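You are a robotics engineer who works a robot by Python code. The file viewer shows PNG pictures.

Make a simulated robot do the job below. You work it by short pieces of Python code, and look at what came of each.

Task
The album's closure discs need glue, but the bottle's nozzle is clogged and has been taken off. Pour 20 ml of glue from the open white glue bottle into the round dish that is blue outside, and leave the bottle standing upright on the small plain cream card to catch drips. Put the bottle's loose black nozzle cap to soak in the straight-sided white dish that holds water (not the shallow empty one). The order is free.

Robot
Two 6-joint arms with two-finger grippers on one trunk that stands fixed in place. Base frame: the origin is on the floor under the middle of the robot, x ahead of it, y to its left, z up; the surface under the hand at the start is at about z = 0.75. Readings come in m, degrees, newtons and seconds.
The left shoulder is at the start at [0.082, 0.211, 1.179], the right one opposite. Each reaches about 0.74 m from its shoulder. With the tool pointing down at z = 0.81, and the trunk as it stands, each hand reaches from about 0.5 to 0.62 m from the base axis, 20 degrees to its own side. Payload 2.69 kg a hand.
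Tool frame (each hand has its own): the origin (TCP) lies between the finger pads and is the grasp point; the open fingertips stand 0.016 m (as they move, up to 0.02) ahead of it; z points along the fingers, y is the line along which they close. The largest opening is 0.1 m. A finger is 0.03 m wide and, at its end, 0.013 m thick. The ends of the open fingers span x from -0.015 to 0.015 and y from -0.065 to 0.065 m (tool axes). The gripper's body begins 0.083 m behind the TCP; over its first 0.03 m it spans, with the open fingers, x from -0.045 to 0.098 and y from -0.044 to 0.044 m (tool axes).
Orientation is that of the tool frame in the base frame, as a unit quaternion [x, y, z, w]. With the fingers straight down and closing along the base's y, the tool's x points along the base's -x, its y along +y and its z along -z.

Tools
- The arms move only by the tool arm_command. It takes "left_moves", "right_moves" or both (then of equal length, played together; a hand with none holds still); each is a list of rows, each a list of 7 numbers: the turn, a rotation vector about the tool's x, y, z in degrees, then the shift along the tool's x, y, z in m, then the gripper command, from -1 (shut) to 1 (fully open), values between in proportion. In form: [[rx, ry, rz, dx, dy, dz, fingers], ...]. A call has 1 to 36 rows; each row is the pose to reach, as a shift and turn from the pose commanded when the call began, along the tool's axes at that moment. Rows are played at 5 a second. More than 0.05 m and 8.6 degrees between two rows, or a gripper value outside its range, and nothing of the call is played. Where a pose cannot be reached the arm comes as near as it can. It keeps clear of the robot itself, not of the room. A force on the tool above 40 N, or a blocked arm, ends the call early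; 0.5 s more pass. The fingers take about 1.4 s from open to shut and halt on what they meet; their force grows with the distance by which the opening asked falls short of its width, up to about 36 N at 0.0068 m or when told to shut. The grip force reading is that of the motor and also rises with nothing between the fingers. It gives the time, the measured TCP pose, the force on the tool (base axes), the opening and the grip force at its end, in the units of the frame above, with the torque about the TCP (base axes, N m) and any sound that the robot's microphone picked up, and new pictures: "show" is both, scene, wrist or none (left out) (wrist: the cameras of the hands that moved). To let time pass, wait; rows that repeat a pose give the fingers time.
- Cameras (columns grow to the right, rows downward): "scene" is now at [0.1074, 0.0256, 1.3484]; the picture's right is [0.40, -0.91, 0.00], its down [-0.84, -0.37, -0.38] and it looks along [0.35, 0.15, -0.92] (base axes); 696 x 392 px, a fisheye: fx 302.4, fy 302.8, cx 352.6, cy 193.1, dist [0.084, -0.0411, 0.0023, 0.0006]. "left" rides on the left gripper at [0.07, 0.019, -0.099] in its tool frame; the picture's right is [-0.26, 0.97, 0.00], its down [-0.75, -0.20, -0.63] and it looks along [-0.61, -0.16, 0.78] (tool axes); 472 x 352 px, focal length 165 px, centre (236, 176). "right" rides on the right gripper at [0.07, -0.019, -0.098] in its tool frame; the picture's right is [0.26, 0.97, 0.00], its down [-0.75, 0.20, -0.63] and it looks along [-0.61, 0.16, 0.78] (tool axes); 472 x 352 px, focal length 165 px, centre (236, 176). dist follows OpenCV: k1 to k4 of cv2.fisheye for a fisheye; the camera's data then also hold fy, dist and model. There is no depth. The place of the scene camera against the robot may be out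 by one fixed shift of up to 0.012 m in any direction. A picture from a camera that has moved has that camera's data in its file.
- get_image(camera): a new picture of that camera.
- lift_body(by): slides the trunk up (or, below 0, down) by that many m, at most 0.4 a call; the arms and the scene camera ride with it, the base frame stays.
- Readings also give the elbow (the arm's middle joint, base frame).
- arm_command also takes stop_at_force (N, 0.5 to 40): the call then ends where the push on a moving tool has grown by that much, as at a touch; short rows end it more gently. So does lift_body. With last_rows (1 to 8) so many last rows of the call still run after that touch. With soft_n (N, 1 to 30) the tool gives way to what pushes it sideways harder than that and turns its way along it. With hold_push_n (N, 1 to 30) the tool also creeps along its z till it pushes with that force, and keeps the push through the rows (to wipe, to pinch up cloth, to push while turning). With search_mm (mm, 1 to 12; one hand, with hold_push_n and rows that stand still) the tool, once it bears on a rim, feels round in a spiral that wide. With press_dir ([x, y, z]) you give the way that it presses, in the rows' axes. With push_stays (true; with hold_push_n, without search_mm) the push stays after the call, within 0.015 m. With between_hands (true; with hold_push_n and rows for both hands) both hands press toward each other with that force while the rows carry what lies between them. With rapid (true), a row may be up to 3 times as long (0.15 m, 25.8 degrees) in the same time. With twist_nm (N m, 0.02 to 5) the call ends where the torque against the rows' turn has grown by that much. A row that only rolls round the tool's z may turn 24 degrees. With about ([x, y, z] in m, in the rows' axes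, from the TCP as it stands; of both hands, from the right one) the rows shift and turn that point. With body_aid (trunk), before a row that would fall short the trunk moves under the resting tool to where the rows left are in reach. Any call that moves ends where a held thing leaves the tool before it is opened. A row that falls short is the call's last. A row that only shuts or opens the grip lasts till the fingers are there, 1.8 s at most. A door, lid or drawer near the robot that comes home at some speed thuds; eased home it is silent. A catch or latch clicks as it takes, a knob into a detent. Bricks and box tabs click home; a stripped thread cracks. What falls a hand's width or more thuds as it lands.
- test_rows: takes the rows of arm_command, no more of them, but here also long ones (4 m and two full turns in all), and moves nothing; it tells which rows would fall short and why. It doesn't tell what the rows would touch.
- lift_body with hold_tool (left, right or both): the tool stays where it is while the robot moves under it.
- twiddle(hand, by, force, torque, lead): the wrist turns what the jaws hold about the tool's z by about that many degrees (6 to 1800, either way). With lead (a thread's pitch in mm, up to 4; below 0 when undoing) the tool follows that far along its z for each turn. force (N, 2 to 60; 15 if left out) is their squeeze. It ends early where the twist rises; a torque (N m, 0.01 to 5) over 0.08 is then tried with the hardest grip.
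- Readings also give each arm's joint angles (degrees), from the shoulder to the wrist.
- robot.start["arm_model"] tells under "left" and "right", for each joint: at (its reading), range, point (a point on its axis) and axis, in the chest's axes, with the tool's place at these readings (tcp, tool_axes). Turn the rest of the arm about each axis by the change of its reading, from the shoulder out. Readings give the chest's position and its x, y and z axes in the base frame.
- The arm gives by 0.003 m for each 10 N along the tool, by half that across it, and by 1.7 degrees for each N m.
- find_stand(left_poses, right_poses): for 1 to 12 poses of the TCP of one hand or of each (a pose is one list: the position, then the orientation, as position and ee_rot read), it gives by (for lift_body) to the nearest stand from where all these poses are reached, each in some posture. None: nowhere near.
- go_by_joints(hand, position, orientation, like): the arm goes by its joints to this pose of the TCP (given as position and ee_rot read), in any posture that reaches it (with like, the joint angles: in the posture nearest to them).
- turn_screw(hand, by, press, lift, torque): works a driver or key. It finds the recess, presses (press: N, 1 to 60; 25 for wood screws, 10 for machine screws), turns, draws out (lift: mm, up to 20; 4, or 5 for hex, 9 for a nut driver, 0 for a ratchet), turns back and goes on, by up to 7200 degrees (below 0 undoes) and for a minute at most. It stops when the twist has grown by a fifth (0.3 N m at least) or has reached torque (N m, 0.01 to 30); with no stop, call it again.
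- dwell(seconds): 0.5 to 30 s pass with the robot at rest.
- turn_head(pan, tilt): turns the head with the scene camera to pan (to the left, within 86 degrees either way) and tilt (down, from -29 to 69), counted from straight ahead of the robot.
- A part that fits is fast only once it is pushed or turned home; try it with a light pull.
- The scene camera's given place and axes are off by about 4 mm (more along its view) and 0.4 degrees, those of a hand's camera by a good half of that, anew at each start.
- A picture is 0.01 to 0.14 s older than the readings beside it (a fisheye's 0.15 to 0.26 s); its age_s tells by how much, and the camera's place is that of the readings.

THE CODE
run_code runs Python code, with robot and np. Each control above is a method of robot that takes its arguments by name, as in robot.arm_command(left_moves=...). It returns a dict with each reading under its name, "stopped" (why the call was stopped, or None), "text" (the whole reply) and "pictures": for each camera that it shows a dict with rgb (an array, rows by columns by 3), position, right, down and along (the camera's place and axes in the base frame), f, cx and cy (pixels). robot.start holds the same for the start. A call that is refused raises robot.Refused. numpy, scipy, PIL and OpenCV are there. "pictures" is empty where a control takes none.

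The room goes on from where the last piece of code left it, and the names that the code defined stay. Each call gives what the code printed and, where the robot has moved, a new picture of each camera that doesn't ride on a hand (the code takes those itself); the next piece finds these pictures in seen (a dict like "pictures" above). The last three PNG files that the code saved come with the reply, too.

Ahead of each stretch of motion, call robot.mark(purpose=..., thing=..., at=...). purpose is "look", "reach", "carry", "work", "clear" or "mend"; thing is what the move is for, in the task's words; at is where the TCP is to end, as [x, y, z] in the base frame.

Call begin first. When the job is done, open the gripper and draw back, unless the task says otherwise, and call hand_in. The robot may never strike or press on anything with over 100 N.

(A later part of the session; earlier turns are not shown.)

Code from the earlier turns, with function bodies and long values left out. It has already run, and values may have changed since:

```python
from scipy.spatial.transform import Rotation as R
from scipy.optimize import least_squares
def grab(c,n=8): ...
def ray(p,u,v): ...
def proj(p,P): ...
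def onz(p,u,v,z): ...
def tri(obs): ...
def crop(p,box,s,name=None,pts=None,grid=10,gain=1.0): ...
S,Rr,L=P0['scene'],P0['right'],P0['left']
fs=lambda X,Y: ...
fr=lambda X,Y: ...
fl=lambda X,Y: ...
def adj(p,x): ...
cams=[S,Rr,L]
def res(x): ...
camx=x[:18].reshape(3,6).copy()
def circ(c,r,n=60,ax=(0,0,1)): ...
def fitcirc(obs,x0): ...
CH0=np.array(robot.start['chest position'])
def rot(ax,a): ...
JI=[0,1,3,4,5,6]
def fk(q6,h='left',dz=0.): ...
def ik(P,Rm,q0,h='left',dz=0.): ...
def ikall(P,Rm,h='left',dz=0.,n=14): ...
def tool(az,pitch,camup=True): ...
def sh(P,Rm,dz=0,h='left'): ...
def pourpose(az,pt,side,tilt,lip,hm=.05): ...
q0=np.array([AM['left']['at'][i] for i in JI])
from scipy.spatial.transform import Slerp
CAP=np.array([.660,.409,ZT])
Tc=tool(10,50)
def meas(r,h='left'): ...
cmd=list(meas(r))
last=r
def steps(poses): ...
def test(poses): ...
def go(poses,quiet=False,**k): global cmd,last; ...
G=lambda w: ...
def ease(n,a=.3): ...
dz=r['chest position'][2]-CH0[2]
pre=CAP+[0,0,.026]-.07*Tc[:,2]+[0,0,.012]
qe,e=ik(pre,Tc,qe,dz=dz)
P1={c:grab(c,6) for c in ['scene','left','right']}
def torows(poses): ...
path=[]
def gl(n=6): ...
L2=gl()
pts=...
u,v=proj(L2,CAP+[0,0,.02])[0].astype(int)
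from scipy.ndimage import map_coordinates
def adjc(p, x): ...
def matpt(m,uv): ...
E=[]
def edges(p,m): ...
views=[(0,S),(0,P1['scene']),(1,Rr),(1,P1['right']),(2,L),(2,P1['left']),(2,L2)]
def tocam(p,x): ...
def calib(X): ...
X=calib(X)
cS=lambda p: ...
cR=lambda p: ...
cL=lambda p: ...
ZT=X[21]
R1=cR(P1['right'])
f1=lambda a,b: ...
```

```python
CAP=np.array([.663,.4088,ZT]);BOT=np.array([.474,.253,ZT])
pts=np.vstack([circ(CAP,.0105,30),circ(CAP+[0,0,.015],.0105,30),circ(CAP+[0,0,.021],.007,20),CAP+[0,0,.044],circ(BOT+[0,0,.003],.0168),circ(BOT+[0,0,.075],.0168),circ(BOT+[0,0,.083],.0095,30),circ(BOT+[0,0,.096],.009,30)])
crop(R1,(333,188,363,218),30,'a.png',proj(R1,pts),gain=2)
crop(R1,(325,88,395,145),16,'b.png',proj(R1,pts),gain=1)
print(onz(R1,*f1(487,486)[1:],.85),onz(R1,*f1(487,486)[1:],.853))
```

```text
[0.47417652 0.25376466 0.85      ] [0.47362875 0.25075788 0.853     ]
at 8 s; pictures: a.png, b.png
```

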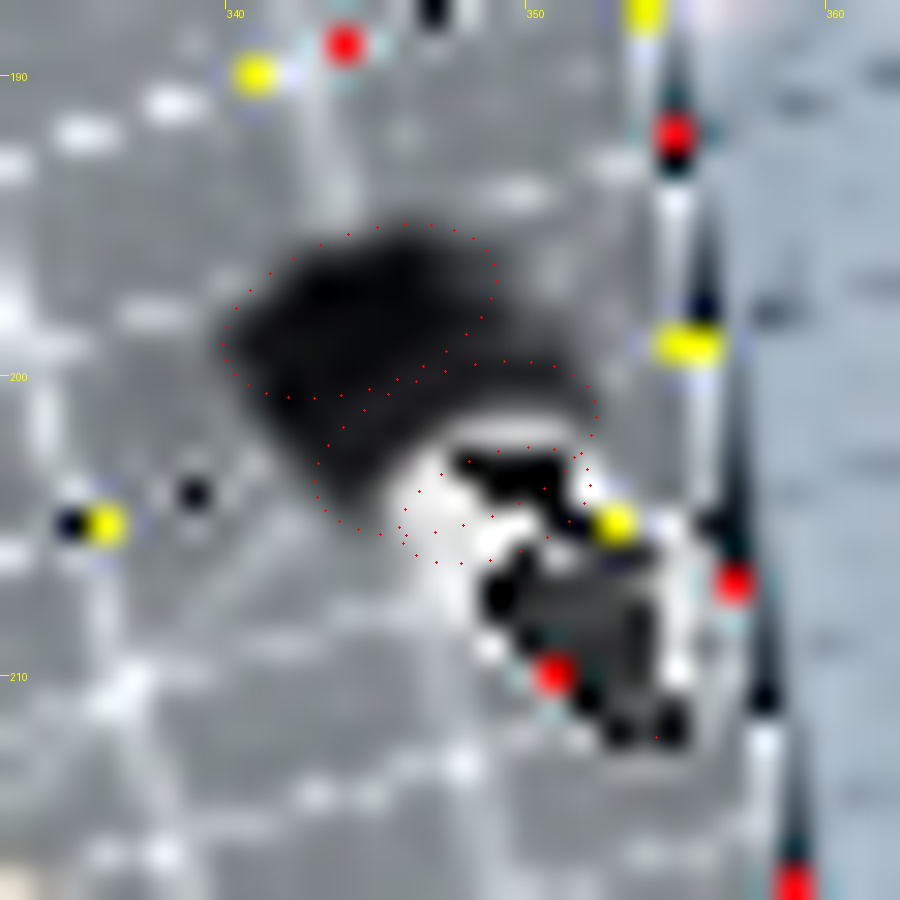

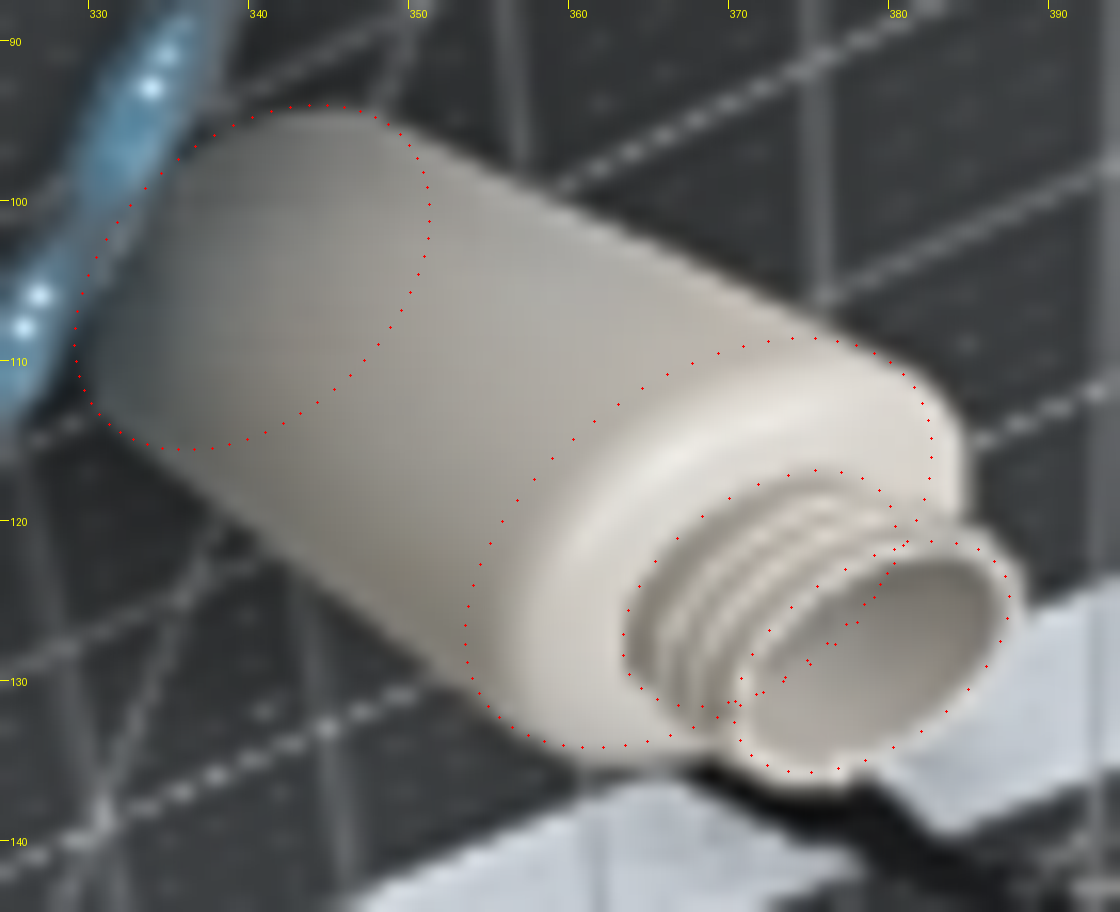

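```python
def line(P,T,g,n,start=None,g0=None,a=.3):
    p0,t0=start if start is not None else cmd
    sl=Slerp([0,1],R.from_matrix([t0,T]));g0=g if g0 is None else g0
    return [(p0+(np.array(P)-p0)*s,sl(min(s,1)).as_matrix(),g0+(g-g0)*s) for s in ease(n,a)]
Tc=tool(10,55);Pc=CAP+[0,0,.027]
path=line(Pc,Tc,G(.045),7,g0=G(.055))+[(Pc,Tc,G(.016))]
test(path)
r=go(path)
L3=cL(gl(3));crop(L3,(136,60,336,240),5,'a.png',gain=1.3)
R3=grab('right',3);crop(R3,(310,170,400,250),10,'b.png',gain=1.3)
```

```text
8 (np.float64(0.015788095079623435), np.float64(0.9890165642207526))
every row is in reach
time_s: 10.9
left_position: [0.6633, 0.4093, 0.7804]
left_ee_rot: [0.95, 0.081, 0.3, -0.026]
left_contact_force: [-0.2, 0.1, 0.2]
left_torque: [0.03, 0.03, -0.01]
left_grip_width: 0.025
left_finger_force: 29.7
left_joint angles: [51.0, 38.1, 0.0, 30.4, -144.1, 54.5, -11.4]
left_elbow: [0.3093, 0.3536, 0.9704]
left joints allow a turn about the tool's z of: [160.0, -180.0]
trunk travel left (down, up): [-0.632, 0.308]
chest position: [0.0003, 0.0001, 1.074]
at 11 s; pictures: scene, a.png, b.png
```

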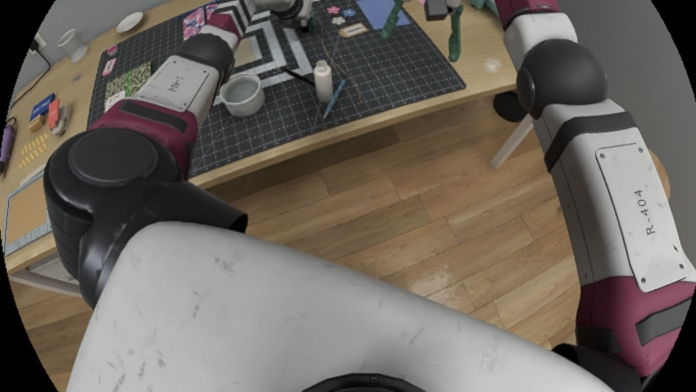

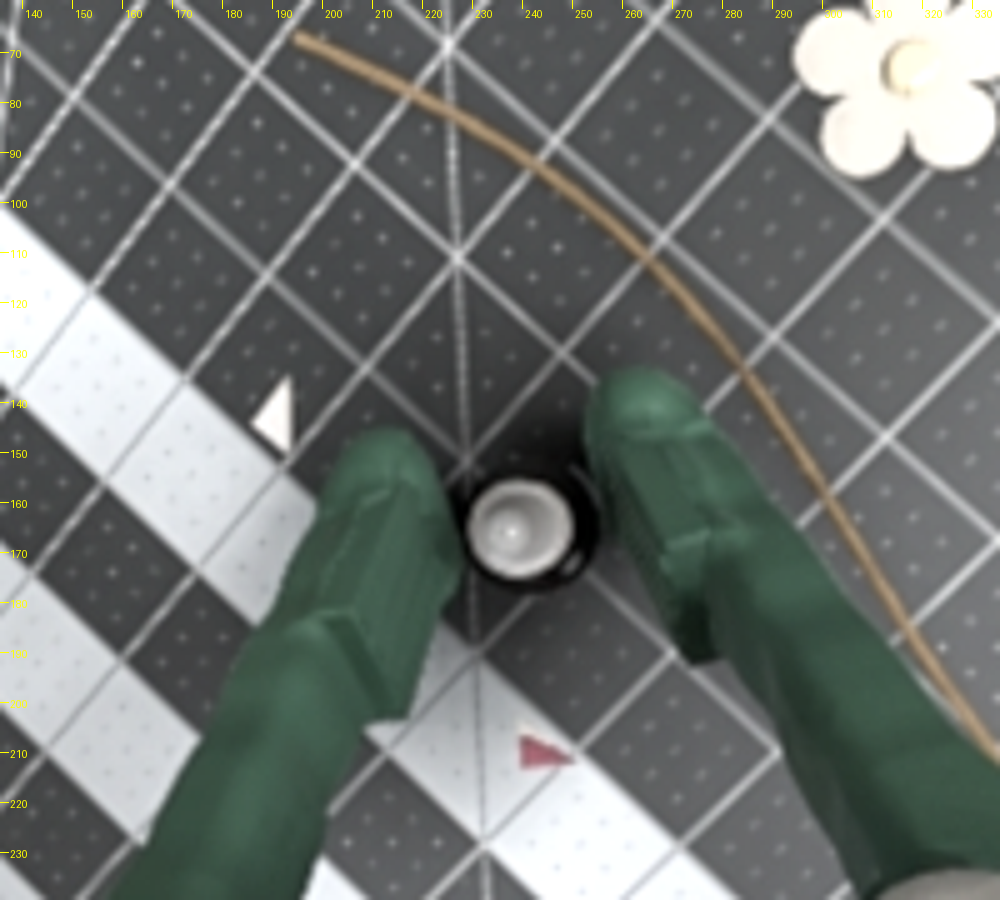

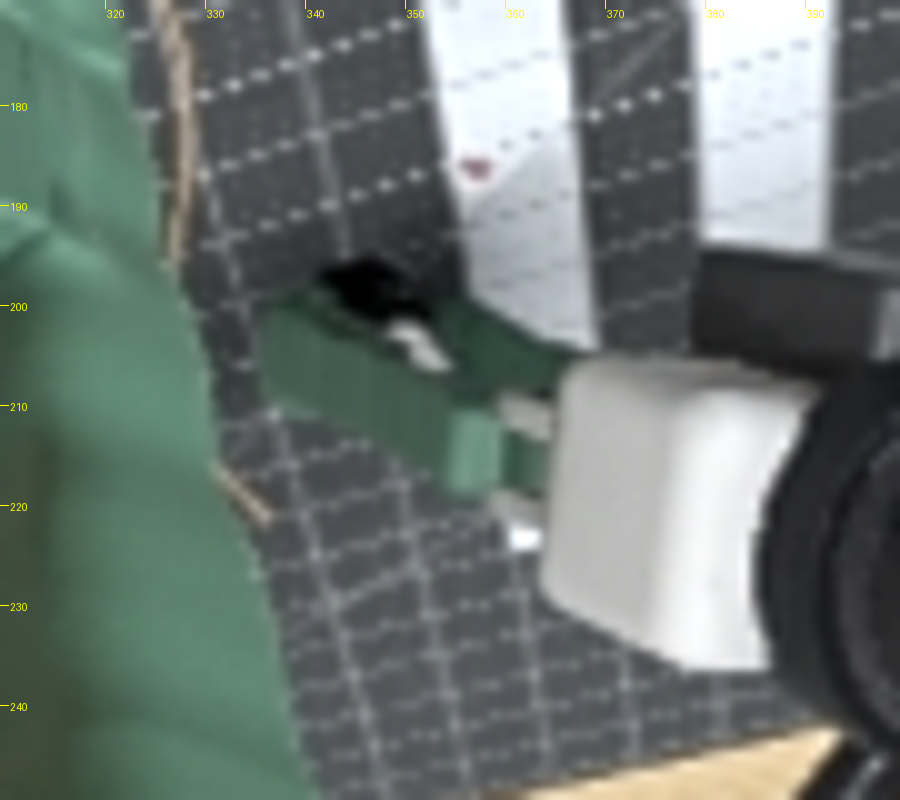

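```python
A_={id(S):cS(S),id(Rr):cR(Rr),id(L):cL(L)}
wh=fitcirc([fs(521,715),fs(560,640),fs(620,596),fs(700,576),fs(775,596),fs(815,665),fs(780,750),fs(700,803),fs(620,817),fs(550,790),
 fr(773,420),fr(810,295),fr(900,195),fr(1010,125),fr(1130,99),fr(1200,128),fr(1219,195),fr(1180,305),fr(1080,420),fr(960,495),fr(860,515),fr(795,490),
 fl(420,460),fl(450,380),fl(550,328),fl(520,536),fl(440,510)],[.393,.409,.8,.045])
bl=fitcirc([fs(110,550),fs(150,470),fs(210,425),fs(280,408),fs(335,428),fs(353,475),fs(320,545),fs(250,598),fs(180,613),fs(128,595),
 fl(892,390),fl(925,310),fl(990,258),fl(1065,237),fl(1120,262),fl(1133,305),fl(1100,378),fl(1030,435),fl(965,451),fl(910,432)],[.41,.6,.8,.045])
print(wh,bl)
def spline(way,n,a=.3,g0=None):
    # Bezier curve over the control poses, eased by arc length
    from scipy.special import comb
    Ps=np.array([cmd[0]]+[w[0] for w in way]);k=len(Ps)-1
    Vs=np.array([np.zeros(3)]+[R.from_matrix(cmd[1].T@w[1]).as_rotvec() for w in way])
    Gs=np.array([way[0][2] if g0 is None else g0]+[w[2] for w in way])
    B=lambda t:np.array([comb(k,i)*t**i*(1-t)**(k-i) for i in range(k+1)]).T
    t=np.linspace(0,1,400);b=B(t)
    s=np.r_[0,np.cumsum(np.hypot(np.linalg.norm(np.diff(b@Ps,axis=0),axis=1),.2*np.linalg.norm(np.diff(b@Vs,axis=0),axis=1)))]
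    b=B(np.interp(ease(n,a),s/s[-1],t))
    return [(p,cmd[1]@R.from_rotvec(v).as_matrix(),float(np.clip(g,-1,1))) for p,v,g in zip(b@Ps,b@Vs,b@Gs)]
def joints(path,every=3):
    q=np.array(last['left_joint angles'])[JI]
    for i,(p,t,g) in enumerate(path):
        q,e=ik(p,t,q,dz=last['chest position'][2]-CH0[2])
        if i%every==0 or i==len(path)-1: print(i,np.round(p,3),q.round(),round(e,1))
WH=wh[0][:3];BLUE=bl[0][:3]
g=G(.016);Tw=tool(-5,75)
path=spline([(Pc+[0,0,.09],Tc,g),([.58,.41,.87],tool(8,58),g),([WH[0]+.02,WH[1],.89],Tw,g),([WH[0],WH[1],.84],Tw,g)],16)
joints(path);test(path)
```

```text
(array([0.3983, 0.4113, 0.7993, 0.0453]), np.float64(0.0031)) (array([0.4128, 0.6048, 0.7958, 0.0442]), np.float64(0.0007))
0 [0.663 0.409 0.786] [  51.   38.   31. -144.   55.  -11.] 0.0
3 [0.647 0.409 0.831] [  48.   42.   47. -144.   68.   -5.] 0.0
6 [0.574 0.41  0.865] [  38.   52.   70. -134.   85.    1.] 0.0
9 [0.492 0.411 0.871] [  28.   62.   85. -120.   92.    4.] 0.0
12 [0.421 0.411 0.859] [  15.   73.   95. -107.   89.    6.] 0.0
15 [0.398 0.411 0.84 ] [   9.   75.   98. -105.   85.    6.] 0.0
16 (np.float64(0.027846477471258294), np.float64(2.90553383226049))
every row is in reach
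at 11 s; pictures: scene
```

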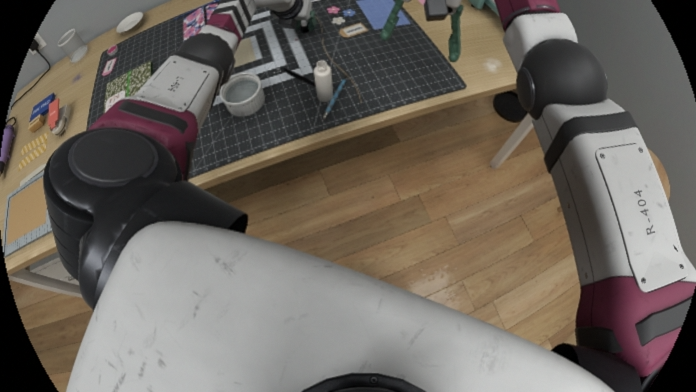

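```python
robot.mark(purpose='carry',thing='black nozzle cap',at=[0.402,0.411,0.80])
r=go(path)
L4r=gl(8);L4=cL(L4r)
pts=np.vstack([circ(WH,.0453),circ(BLUE,.0442),circ(BOT+[0,0,.096],.009,20)])
crop(L4,(0,0,472,352),3,'a.png',proj(L4,pts),grid=50)
R4=grab('right',3);crop(R4,(372,30,472,160),8,'b.png')
```

```text
time_s: 14.4
left_position: [0.3987, 0.413, 0.8408]
left_ee_rot: [0.99, -0.045, 0.132, 0.005]
left_contact_force: [-1.1, 0.6, -0.2]
left_torque: [-0.01, -0.01, 0.04]
left_grip_width: 0.025
left_finger_force: 29.7
left_joint angles: [8.0, 75.2, 0.0, 98.5, -105.0, 84.5, 5.4]
left_elbow: [0.1225, 0.4896, 1.0059]
left joints allow a turn about the tool's z of: [170.0, -160.0]
trunk travel left (down, up): [-0.632, 0.308]
chest position: [0.0001, 0.0002, 1.074]
at 14 s; pictures: scene, a.png, b.png
```

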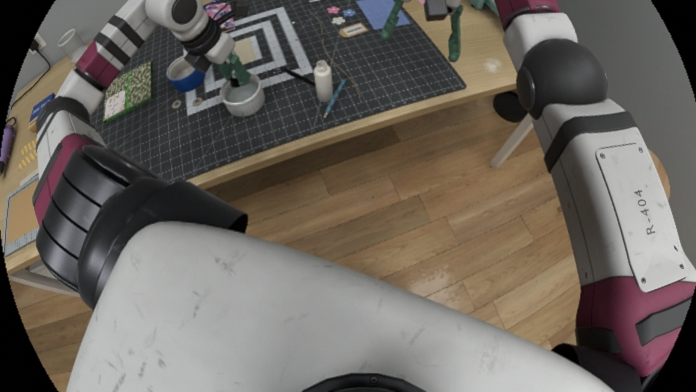

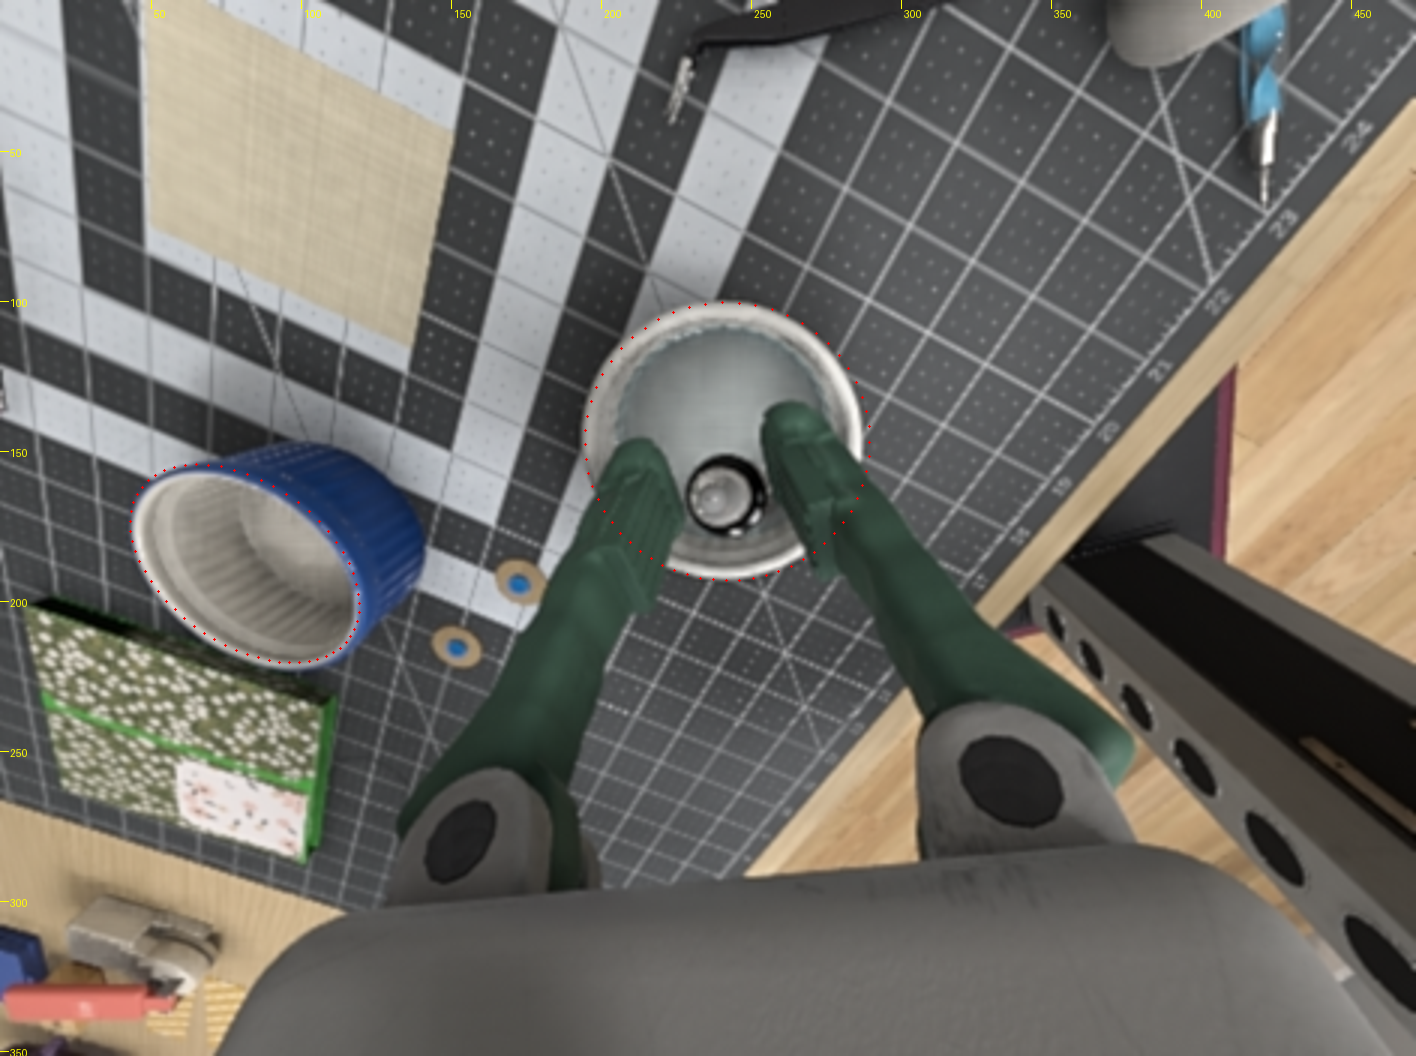

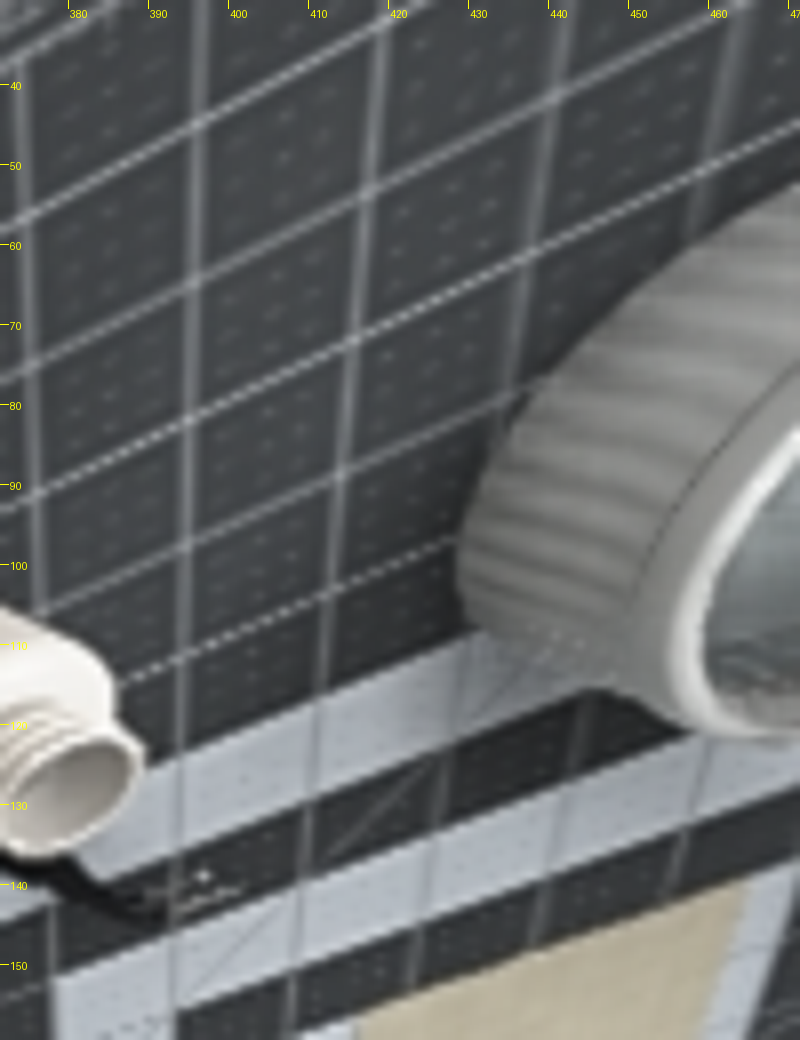

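```python
f4=lambda a,b:(L4,a/3-.5,b/3-.5)
print('water',fitcirc([fr(1110,180),fr(1078,300),fr(980,410),fr(850,478),f4(720,326),f4(622,400),f4(820,380),f4(660,348),f4(785,342),fs(690,620),fs(790,680),fs(553,735),fs(600,658)],[.398,.411,.78,.036]))
crop(L4,(35,135,155,235),10,'a.png')
crop(L4,(185,90,300,205),9,'b.png')
```

```text
water (array([0.3989, 0.4127, 0.7829, 0.0383]), np.float64(0.0021))
at 14 s; pictures: a.png, b.png
```

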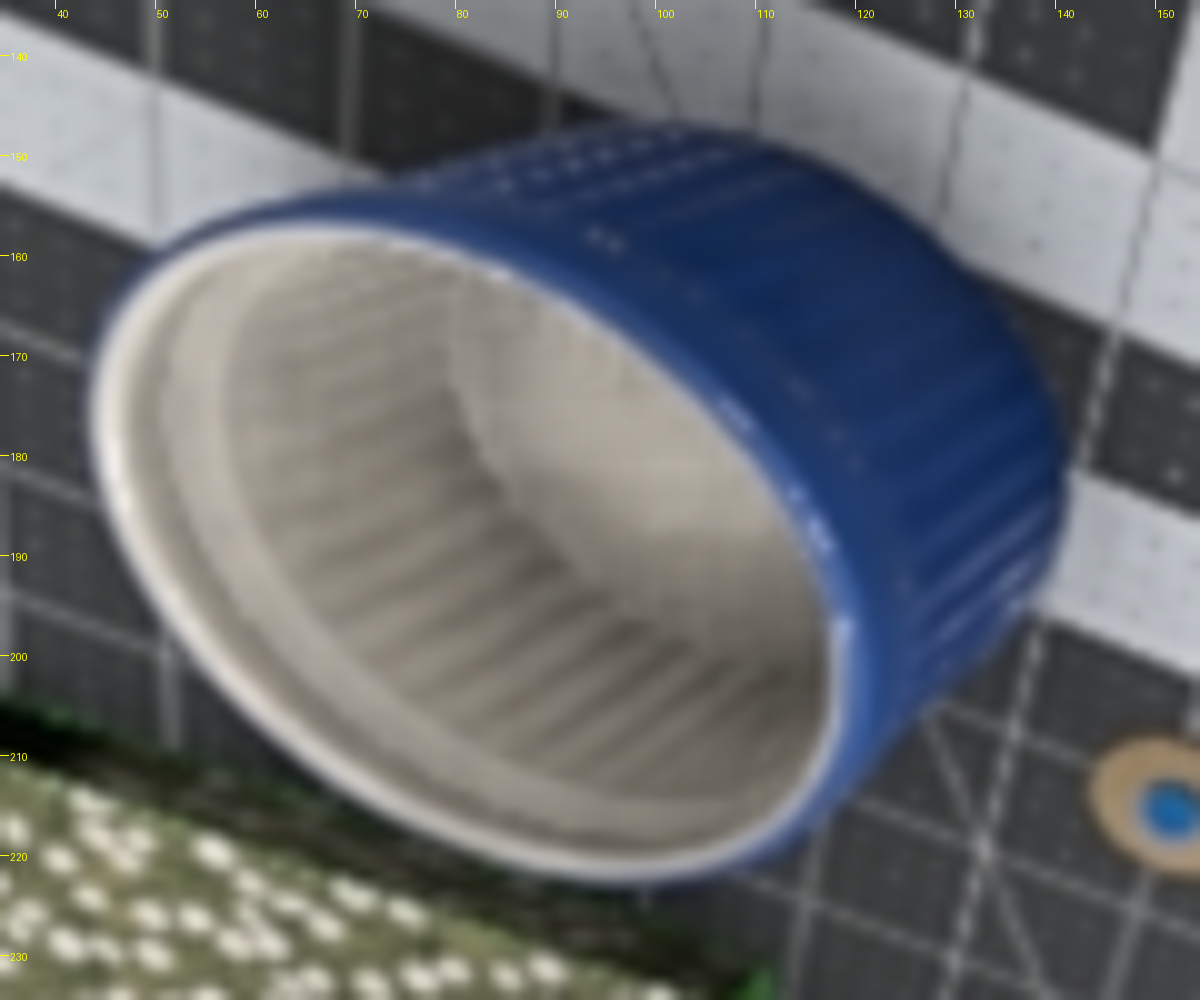

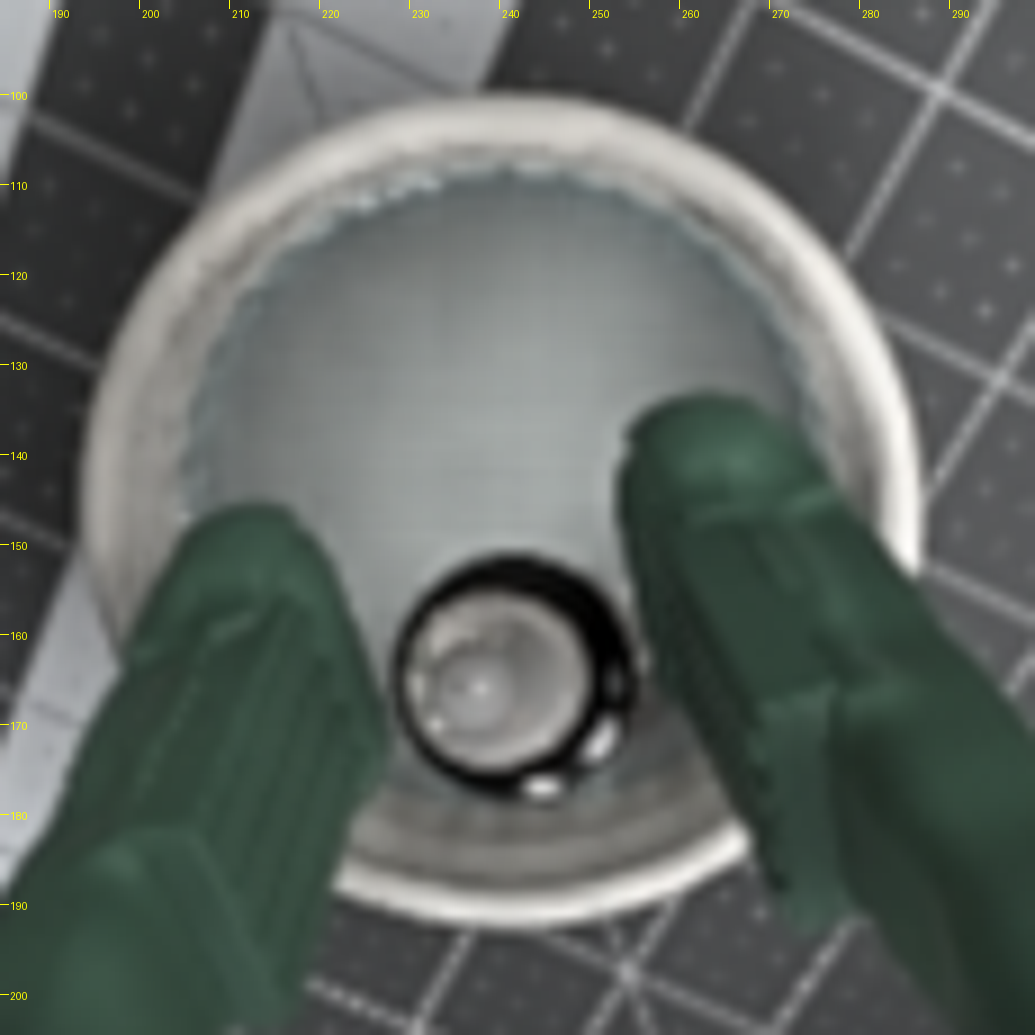

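```python
Pw=np.array([.3975,.4112,.807])
robot.mark(purpose='carry',thing='black nozzle cap',at=Pw.tolist())
path=line(Pw,Tw,G(.016),5)+[(Pw,Tw,G(.035))]
r=go(path)
L5=cL(gl(3));crop(L5,(156,80,336,240),6,'a.png')
```

```text
time_s: 16.1
left_position: [0.398, 0.4109, 0.8068]
left_ee_rot: [0.99, -0.044, 0.132, 0.005]
left_contact_force: [0.3, 0.3, 1.0]
left_torque: [0.02, 0.02, -0.01]
left_grip_width: 0.0347
left_finger_force: 0.1
left_joint angles: [6.1, 70.2, 0.0, 97.3, -109.9, 83.1, 3.5]
left_elbow: [0.1177, 0.4806, 0.9792]
left joints allow a turn about the tool's z of: [170.0, -160.0]
trunk travel left (down, up): [-0.632, 0.308]
chest position: [0.0002, 0.0001, 1.074]
at 16 s; pictures: scene, a.png
```

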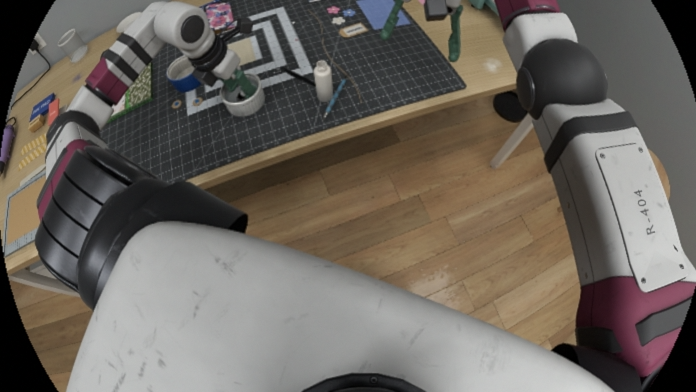

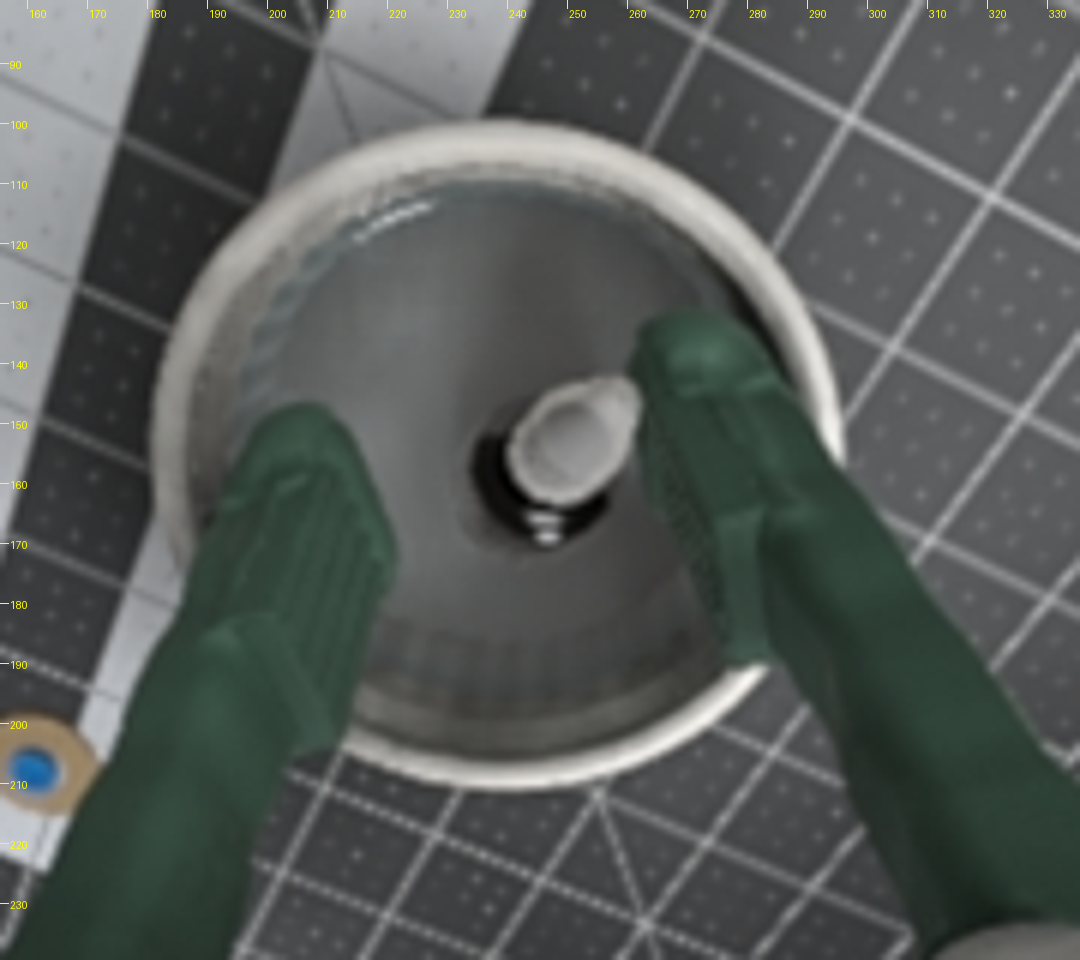

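```python
Tb=tool(-15,25);HG=.042
Pb=BOT+[0,0,HG]
preb=Pb-.055*Tb[:,2]
up=Pw+[0,0,.04]
p1=[(Pw+[0,0,h],Tw,G(.035)) for h in (.006,.02,.04)]
save=list(cmd);cmd=[up,Tw]
p2=spline([(up+[0,0,.04],Tw,G(.035)),([.385,.33,.89],tool(-12,45),G(.06)),(preb-.045*Tb[:,2]+[0,-.005,0],Tb,G(.072)),(preb,Tb,G(.072))],14,g0=G(.035))
cmd=save
joints(p1+p2,2);test(p1+p2)
for P in ([.474,.253,.87],[.48,.41,.87],[.44,.52,.87],[.44,.56,.84],[.529,.529,.80]): sh(P,Tb,dz)
```

```text
0 [0.398 0.411 0.813] [   7.   71.   97. -109.   84.    4.] 0.0
2 [0.398 0.411 0.847] [   9.   76.   99. -104.   85.    6.] 0.0
4 [0.397 0.407 0.86 ] [   8.   79.  100. -101.   83.    7.] 0.0
6 [0.394 0.385 0.873] [ -0.  88. 109. -97.  66.  13.] 0.0
8 [0.392 0.353 0.873] [ -11.   97.  119. -103.   43.   24.] 0.0
10 [0.393 0.321 0.864] [ -13.   91.  128. -124.   37.   39.] 0.0
12 [0.399 0.29  0.846] [ -14.   73.  132. -141.   38.   37.] 0.0
14 [0.414 0.27  0.827] [ -14.   57.  128. -143.   36.   21.] 0.0
16 [0.426 0.266 0.82 ] [ -12.   51.  124. -141.   36.   13.] 0.0
17 (np.float64(0.020000000000000018), np.float64(5.900116512312184))
every row is in reach
     [   2.   52.  123. -138.   49.   17.] elbow [0.11 0.44 0.9 ]
     [ -9.  68.  93. -75.  22. -41.] elbow [0.06 0.48 0.96]
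     [ -12.   64.  118.   49.  -28. -165.] elbow [0.05 0.47 0.95]
     [-19.  74.  80. -26.  29. -88.] elbow [0.04 0.49 0.99]
     [-21.  93.  90. 164. -20. 102.] elbow [0.06 0.5  1.08]
     [-10.  67.  61. -33.  43. -91.] elbow [0.06 0.48 0.96]
     [-12.  82.  78. 148. -31. 107.] elbow [0.07 0.5  1.03]
     [ 14.  53.  41. -55.  47. -89.] elbow [0.16 0.44 0.92]
     [ 10.  61.  71. 105. -37. 128.] elbow [0.14 0.46 0.94]
at 16 s; pictures: scene
```

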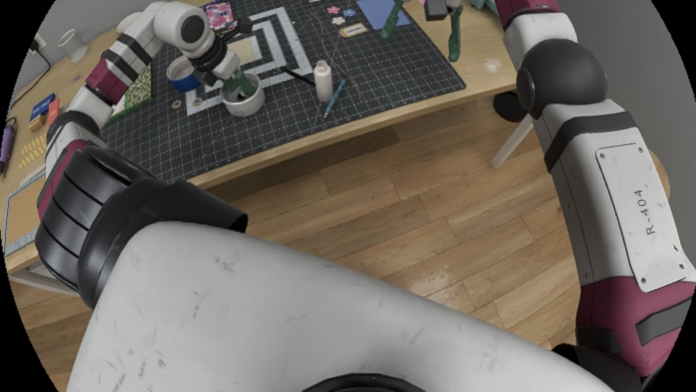

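```python
robot.mark(purpose='clear',thing='black nozzle cap',at=up.tolist())
r=go(p1,quiet=True);print(r['stopped'],r['left_contact_force'])
L5=cL(gl(2));crop(L5,(156,80,336,240),4,'c.png')
assert not r['stopped']
robot.mark(purpose='reach',thing='white glue bottle',at=Pb.round(4).tolist())
r=go(p2)
L6r=gl(8);L6=cL(L6r)
pts=np.vstack([circ(BOT+[0,0,.003],.0168),circ(BOT+[0,0,.075],.0168),circ(BOT+[0,0,.083],.0095,30),circ(BOT+[0,0,.096],.009,30),circ(WH,.0453)])
crop(L6,(0,0,472,352),3,'a.png',proj(L6,pts),grid=50)
crop(L6,(170,0,290,180),6,'b.png',proj(L6,pts))
```

```text
None [0.2, -0.3, 0.1]
time_s: 20.6
left_position: [0.4252, 0.2659, 0.8204]
left_ee_rot: [0.836, -0.111, 0.532, 0.07]
left_contact_force: [-0.3, -0.8, 0.7]
left_torque: [0.01, 0.0, -0.02]
left_grip_width: 0.0701
left_finger_force: 0.0
left_joint angles: [-12.7, 51.6, 0.0, 124.4, -141.3, 35.4, 13.8]
left_elbow: [0.0418, 0.4357, 0.8958]
left joints allow a turn about the tool's z of: [180.0, -160.0]
trunk travel left (down, up): [-0.632, 0.308]
chest position: [0.0002, 0.0001, 1.074]
at 21 s; pictures: scene, c.png, a.png, b.png
```

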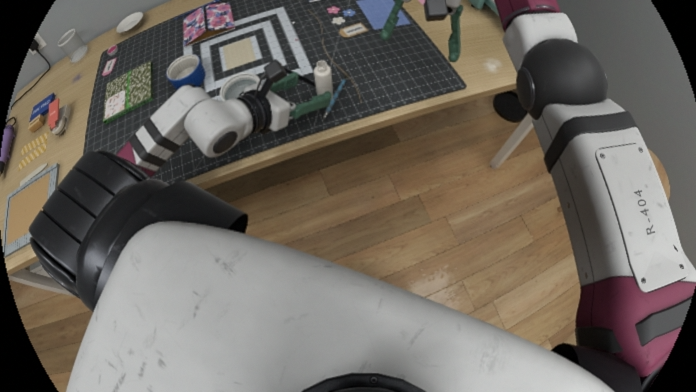

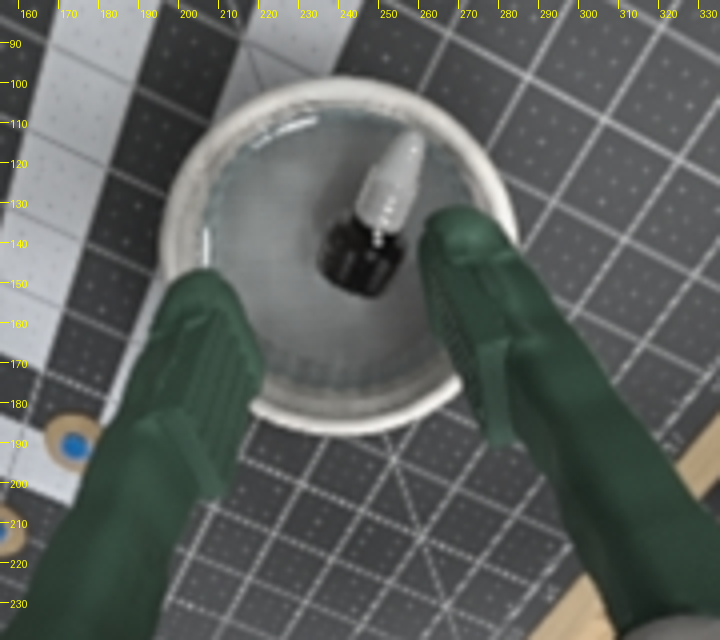

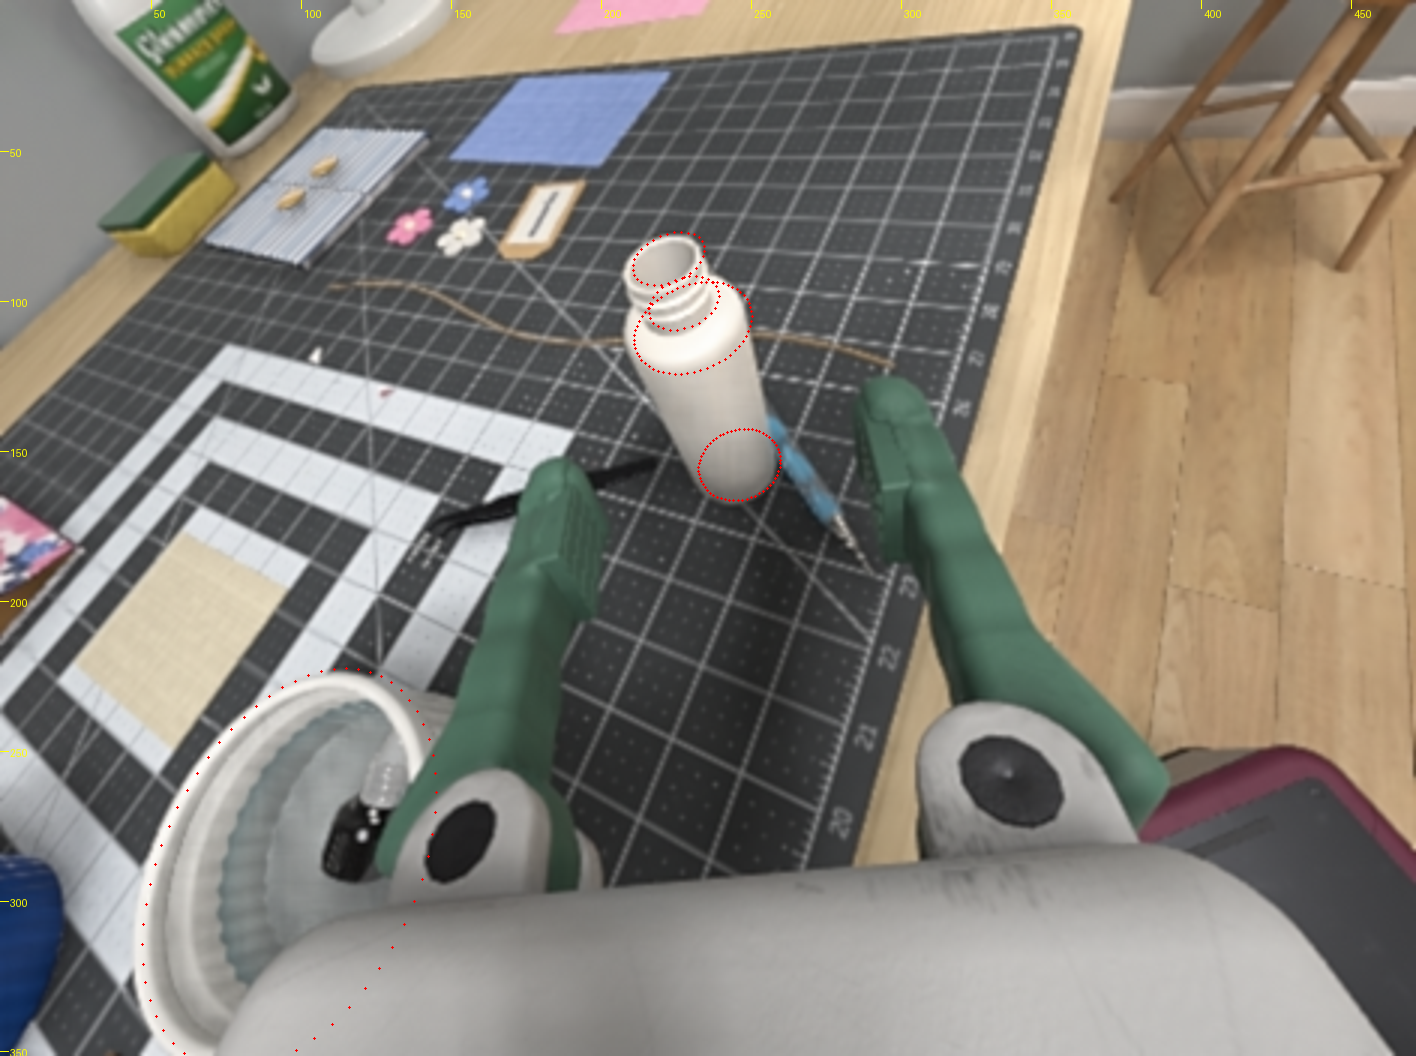

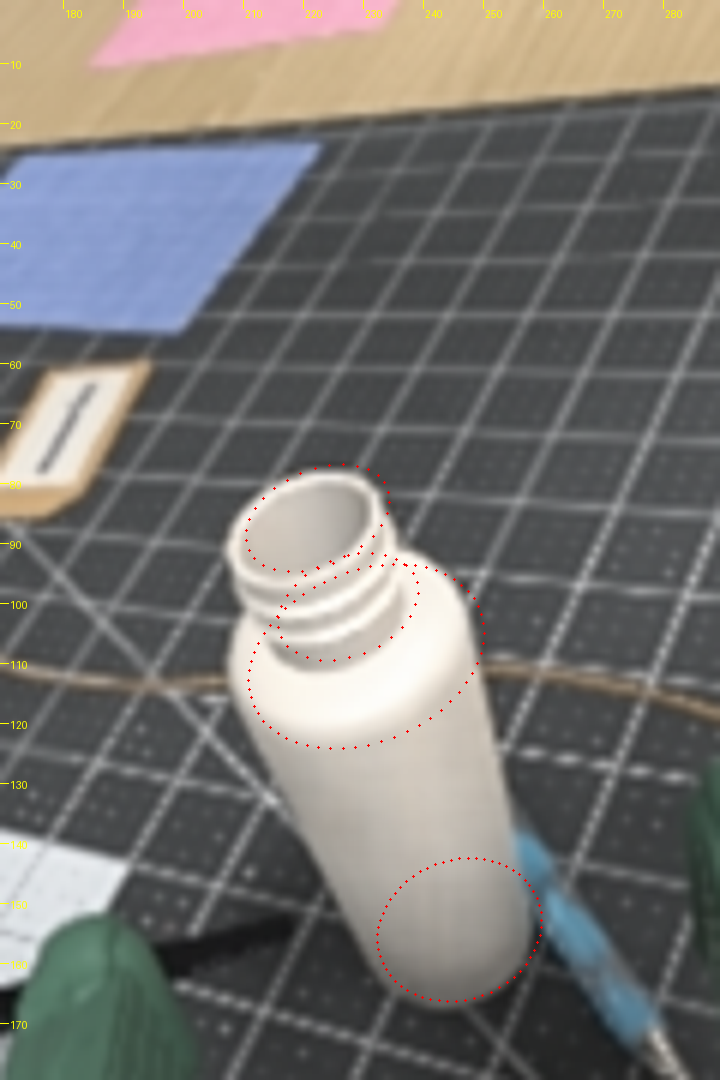

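```python
views+= [(2,L4r),(2,L6r)]
X=calib(X);ZT=X[21]
R1=cR(P1['right']);L6=cL(L6r);L4=cL(L4r);f6=lambda a,b:(L6,170+a/6-.5,b/6-.5)
print('mouth',tri([f1(487,486),(cS(S),)+fs(1250,540)[1:],(cR(Rr),)+fr(348,517)[1:],f6(306,527)]))
print(fitcirc([f6(228,548),f6(260,492),f6(325,467),f6(384,505),f6(350,562),f6(285,586)]+[(R1,325+a/16-.5,88+b/16-.5) for a,b in [(732,725),(800,785),(950,730),(1024,600),(950,522),(820,580)]],[.474,.253,.85,.009]))
print(fitcirc([f6(243,545),f6(268,502),f6(322,482),f6(370,510),f6(342,553),f6(288,573)]+[(R1,325+a/16-.5,88+b/16-.5) for a,b in [(752,715),(810,757),(930,705),(997,610),(940,555),(830,600)]],[.474,.253,.85,.009]))
r=robot.dwell(seconds=4);print(r['text']);print({k:v for k,v in r.items() if 'force' in k or 'torque' in k});tare=r
```

```text
0 108 0.2
0 104 0.21
1 100 0.26
1 83 0.27
2 60 0.32
2 61 0.3
2 88 0.38
2 52 0.45
2 87 0.41
[[-0.0002  0.0064 -0.0033  0.0081 -0.0018  0.0029]
 [-0.0007 -0.0003  0.0042 -0.0026  0.0019  0.0005]
 [-0.0019  0.0011  0.0013 -0.0004 -0.0013 -0.002 ]] [0.5318 0.5284 0.788  0.7524 0.9986]
mouth (array([0.47444501, 0.25325724, 0.84842805]), [0.00031844974669956893, 0.0014100655363526162, 0.0010374598741253076, 0.0010367789627914617])
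(array([0.4744, 0.2541, 0.8484, 0.01  ]), np.float64(0.0007))
(array([0.4745, 0.254 , 0.8481, 0.0078]), np.float64(0.0008))
time_s: 24.6
left_position: [0.4254, 0.2659, 0.8201]
left_ee_rot: [0.836, -0.111, 0.532, 0.071]
left_contact_force: [-0.7, 0.4, 0.3]
left_mean force: [-0.01, -0.01, 0.04]
left_torque: [-0.01, 0.0, -0.02]
left_grip_width: 0.0701
left_finger_force: 0.1
left_joint angles: [-12.7, 51.5, 0.0, 124.3, -141.3, 35.4, 13.7]
left_elbow: [0.0402, 0.4361, 0.8963]
right_position: [0.5104, 0.0849, 0.9397]
right_ee_rot: [0.0, 1.0, 0.0, 0.0]
right_contact_force: [-0.6, 0.0, 0.0]
right_mean force: [-0.04, 0.14, -0.01]
right_torque: [0.01, 0.01, -0.02]
right_grip_width: 0.1001
right_finger_force: 0.1
right_joint angles: [88.5, -8.8, 0.0, 33.6, -163.9, 113.7, -146.4]
right_elbow: [0.3485, -0.0813, 1.0743]
trunk travel left (down, up): [-0.632, 0.308]
chest position: [0.0002, 0.0001, 1.074]
chest axes: [[1.0, 0.0, -0.0001], [0.0, 1.0, -0.0002], [0.0001, 0.0002, 1.0]]
head pan, tilt: [23.9, 67.5]
{'left_contact_force': [-0.7, 0.4, 0.3], 'left_mean force': [-0.01, -0.01, 0.04], 'left_torque': [-0.01, 0.0, -0.02], 'left_finger_force': 0.1, 'right_contact_force': [-0.6, 0.0, 0.0], 'right_mean force': [-0.04, 0.14, -0.01], 'right_torque': [0.01, 0.01, -0.02], 'right_finger_force': 0.1}
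at 25 s; pictures: scene
```

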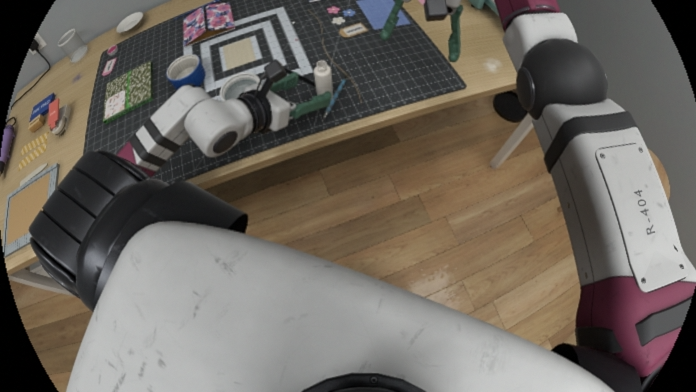

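```python
BOT=np.array([.4744,.254,ZT]);HG=.041
Pb=BOT+[0,0,HG]+.001*Tb[:,2]
robot.mark(purpose='reach',thing='white glue bottle',at=Pb.round(4).tolist())
GB=G(.029)
path=line(Pb,Tb,G(.056),6,g0=G(.07))+[(Pb,Tb,GB)]
r=go(path)
L7r=gl(8);L7=cL(L7r);r7=r
def botpts(B,ax=np.array([0,0,1.])): return np.vstack([circ(B+ax*h,rr,40,ax) for h,rr in ((.003,.0168),(.075,.0168),(.083,.0095),(.096,.0095))])
crop(L7,(150,40,330,220),6,'a.png',proj(L7,botpts(BOT)))
def gr(n=4):
    p=grab('right',n);p['cx']=235.5;p['cy']=175.5;return cR(p)
R7=gr();crop(R7,(300,50,430,160),8,'b.png',proj(R7,botpts(BOT)))
```

```text
time_s: 27.0
left_position: [0.4764, 0.2539, 0.7916]
left_ee_rot: [0.836, -0.111, 0.533, 0.07]
left_contact_force: [0.2, 0.4, -0.4]
left_torque: [0.02, 0.02, -0.02]
left_grip_width: 0.0293
left_finger_force: 0.0
left_joint angles: [-4.5, 37.4, 0.0, 110.9, -136.4, 37.4, -5.8]
left_elbow: [0.0745, 0.3875, 0.8453]
left joints allow a turn about the tool's z of: [160.0, -170.0]
trunk travel left (down, up): [-0.632, 0.308]
chest position: [0.0002, 0.0001, 1.074]
at 27 s; pictures: scene, a.png, b.png
```

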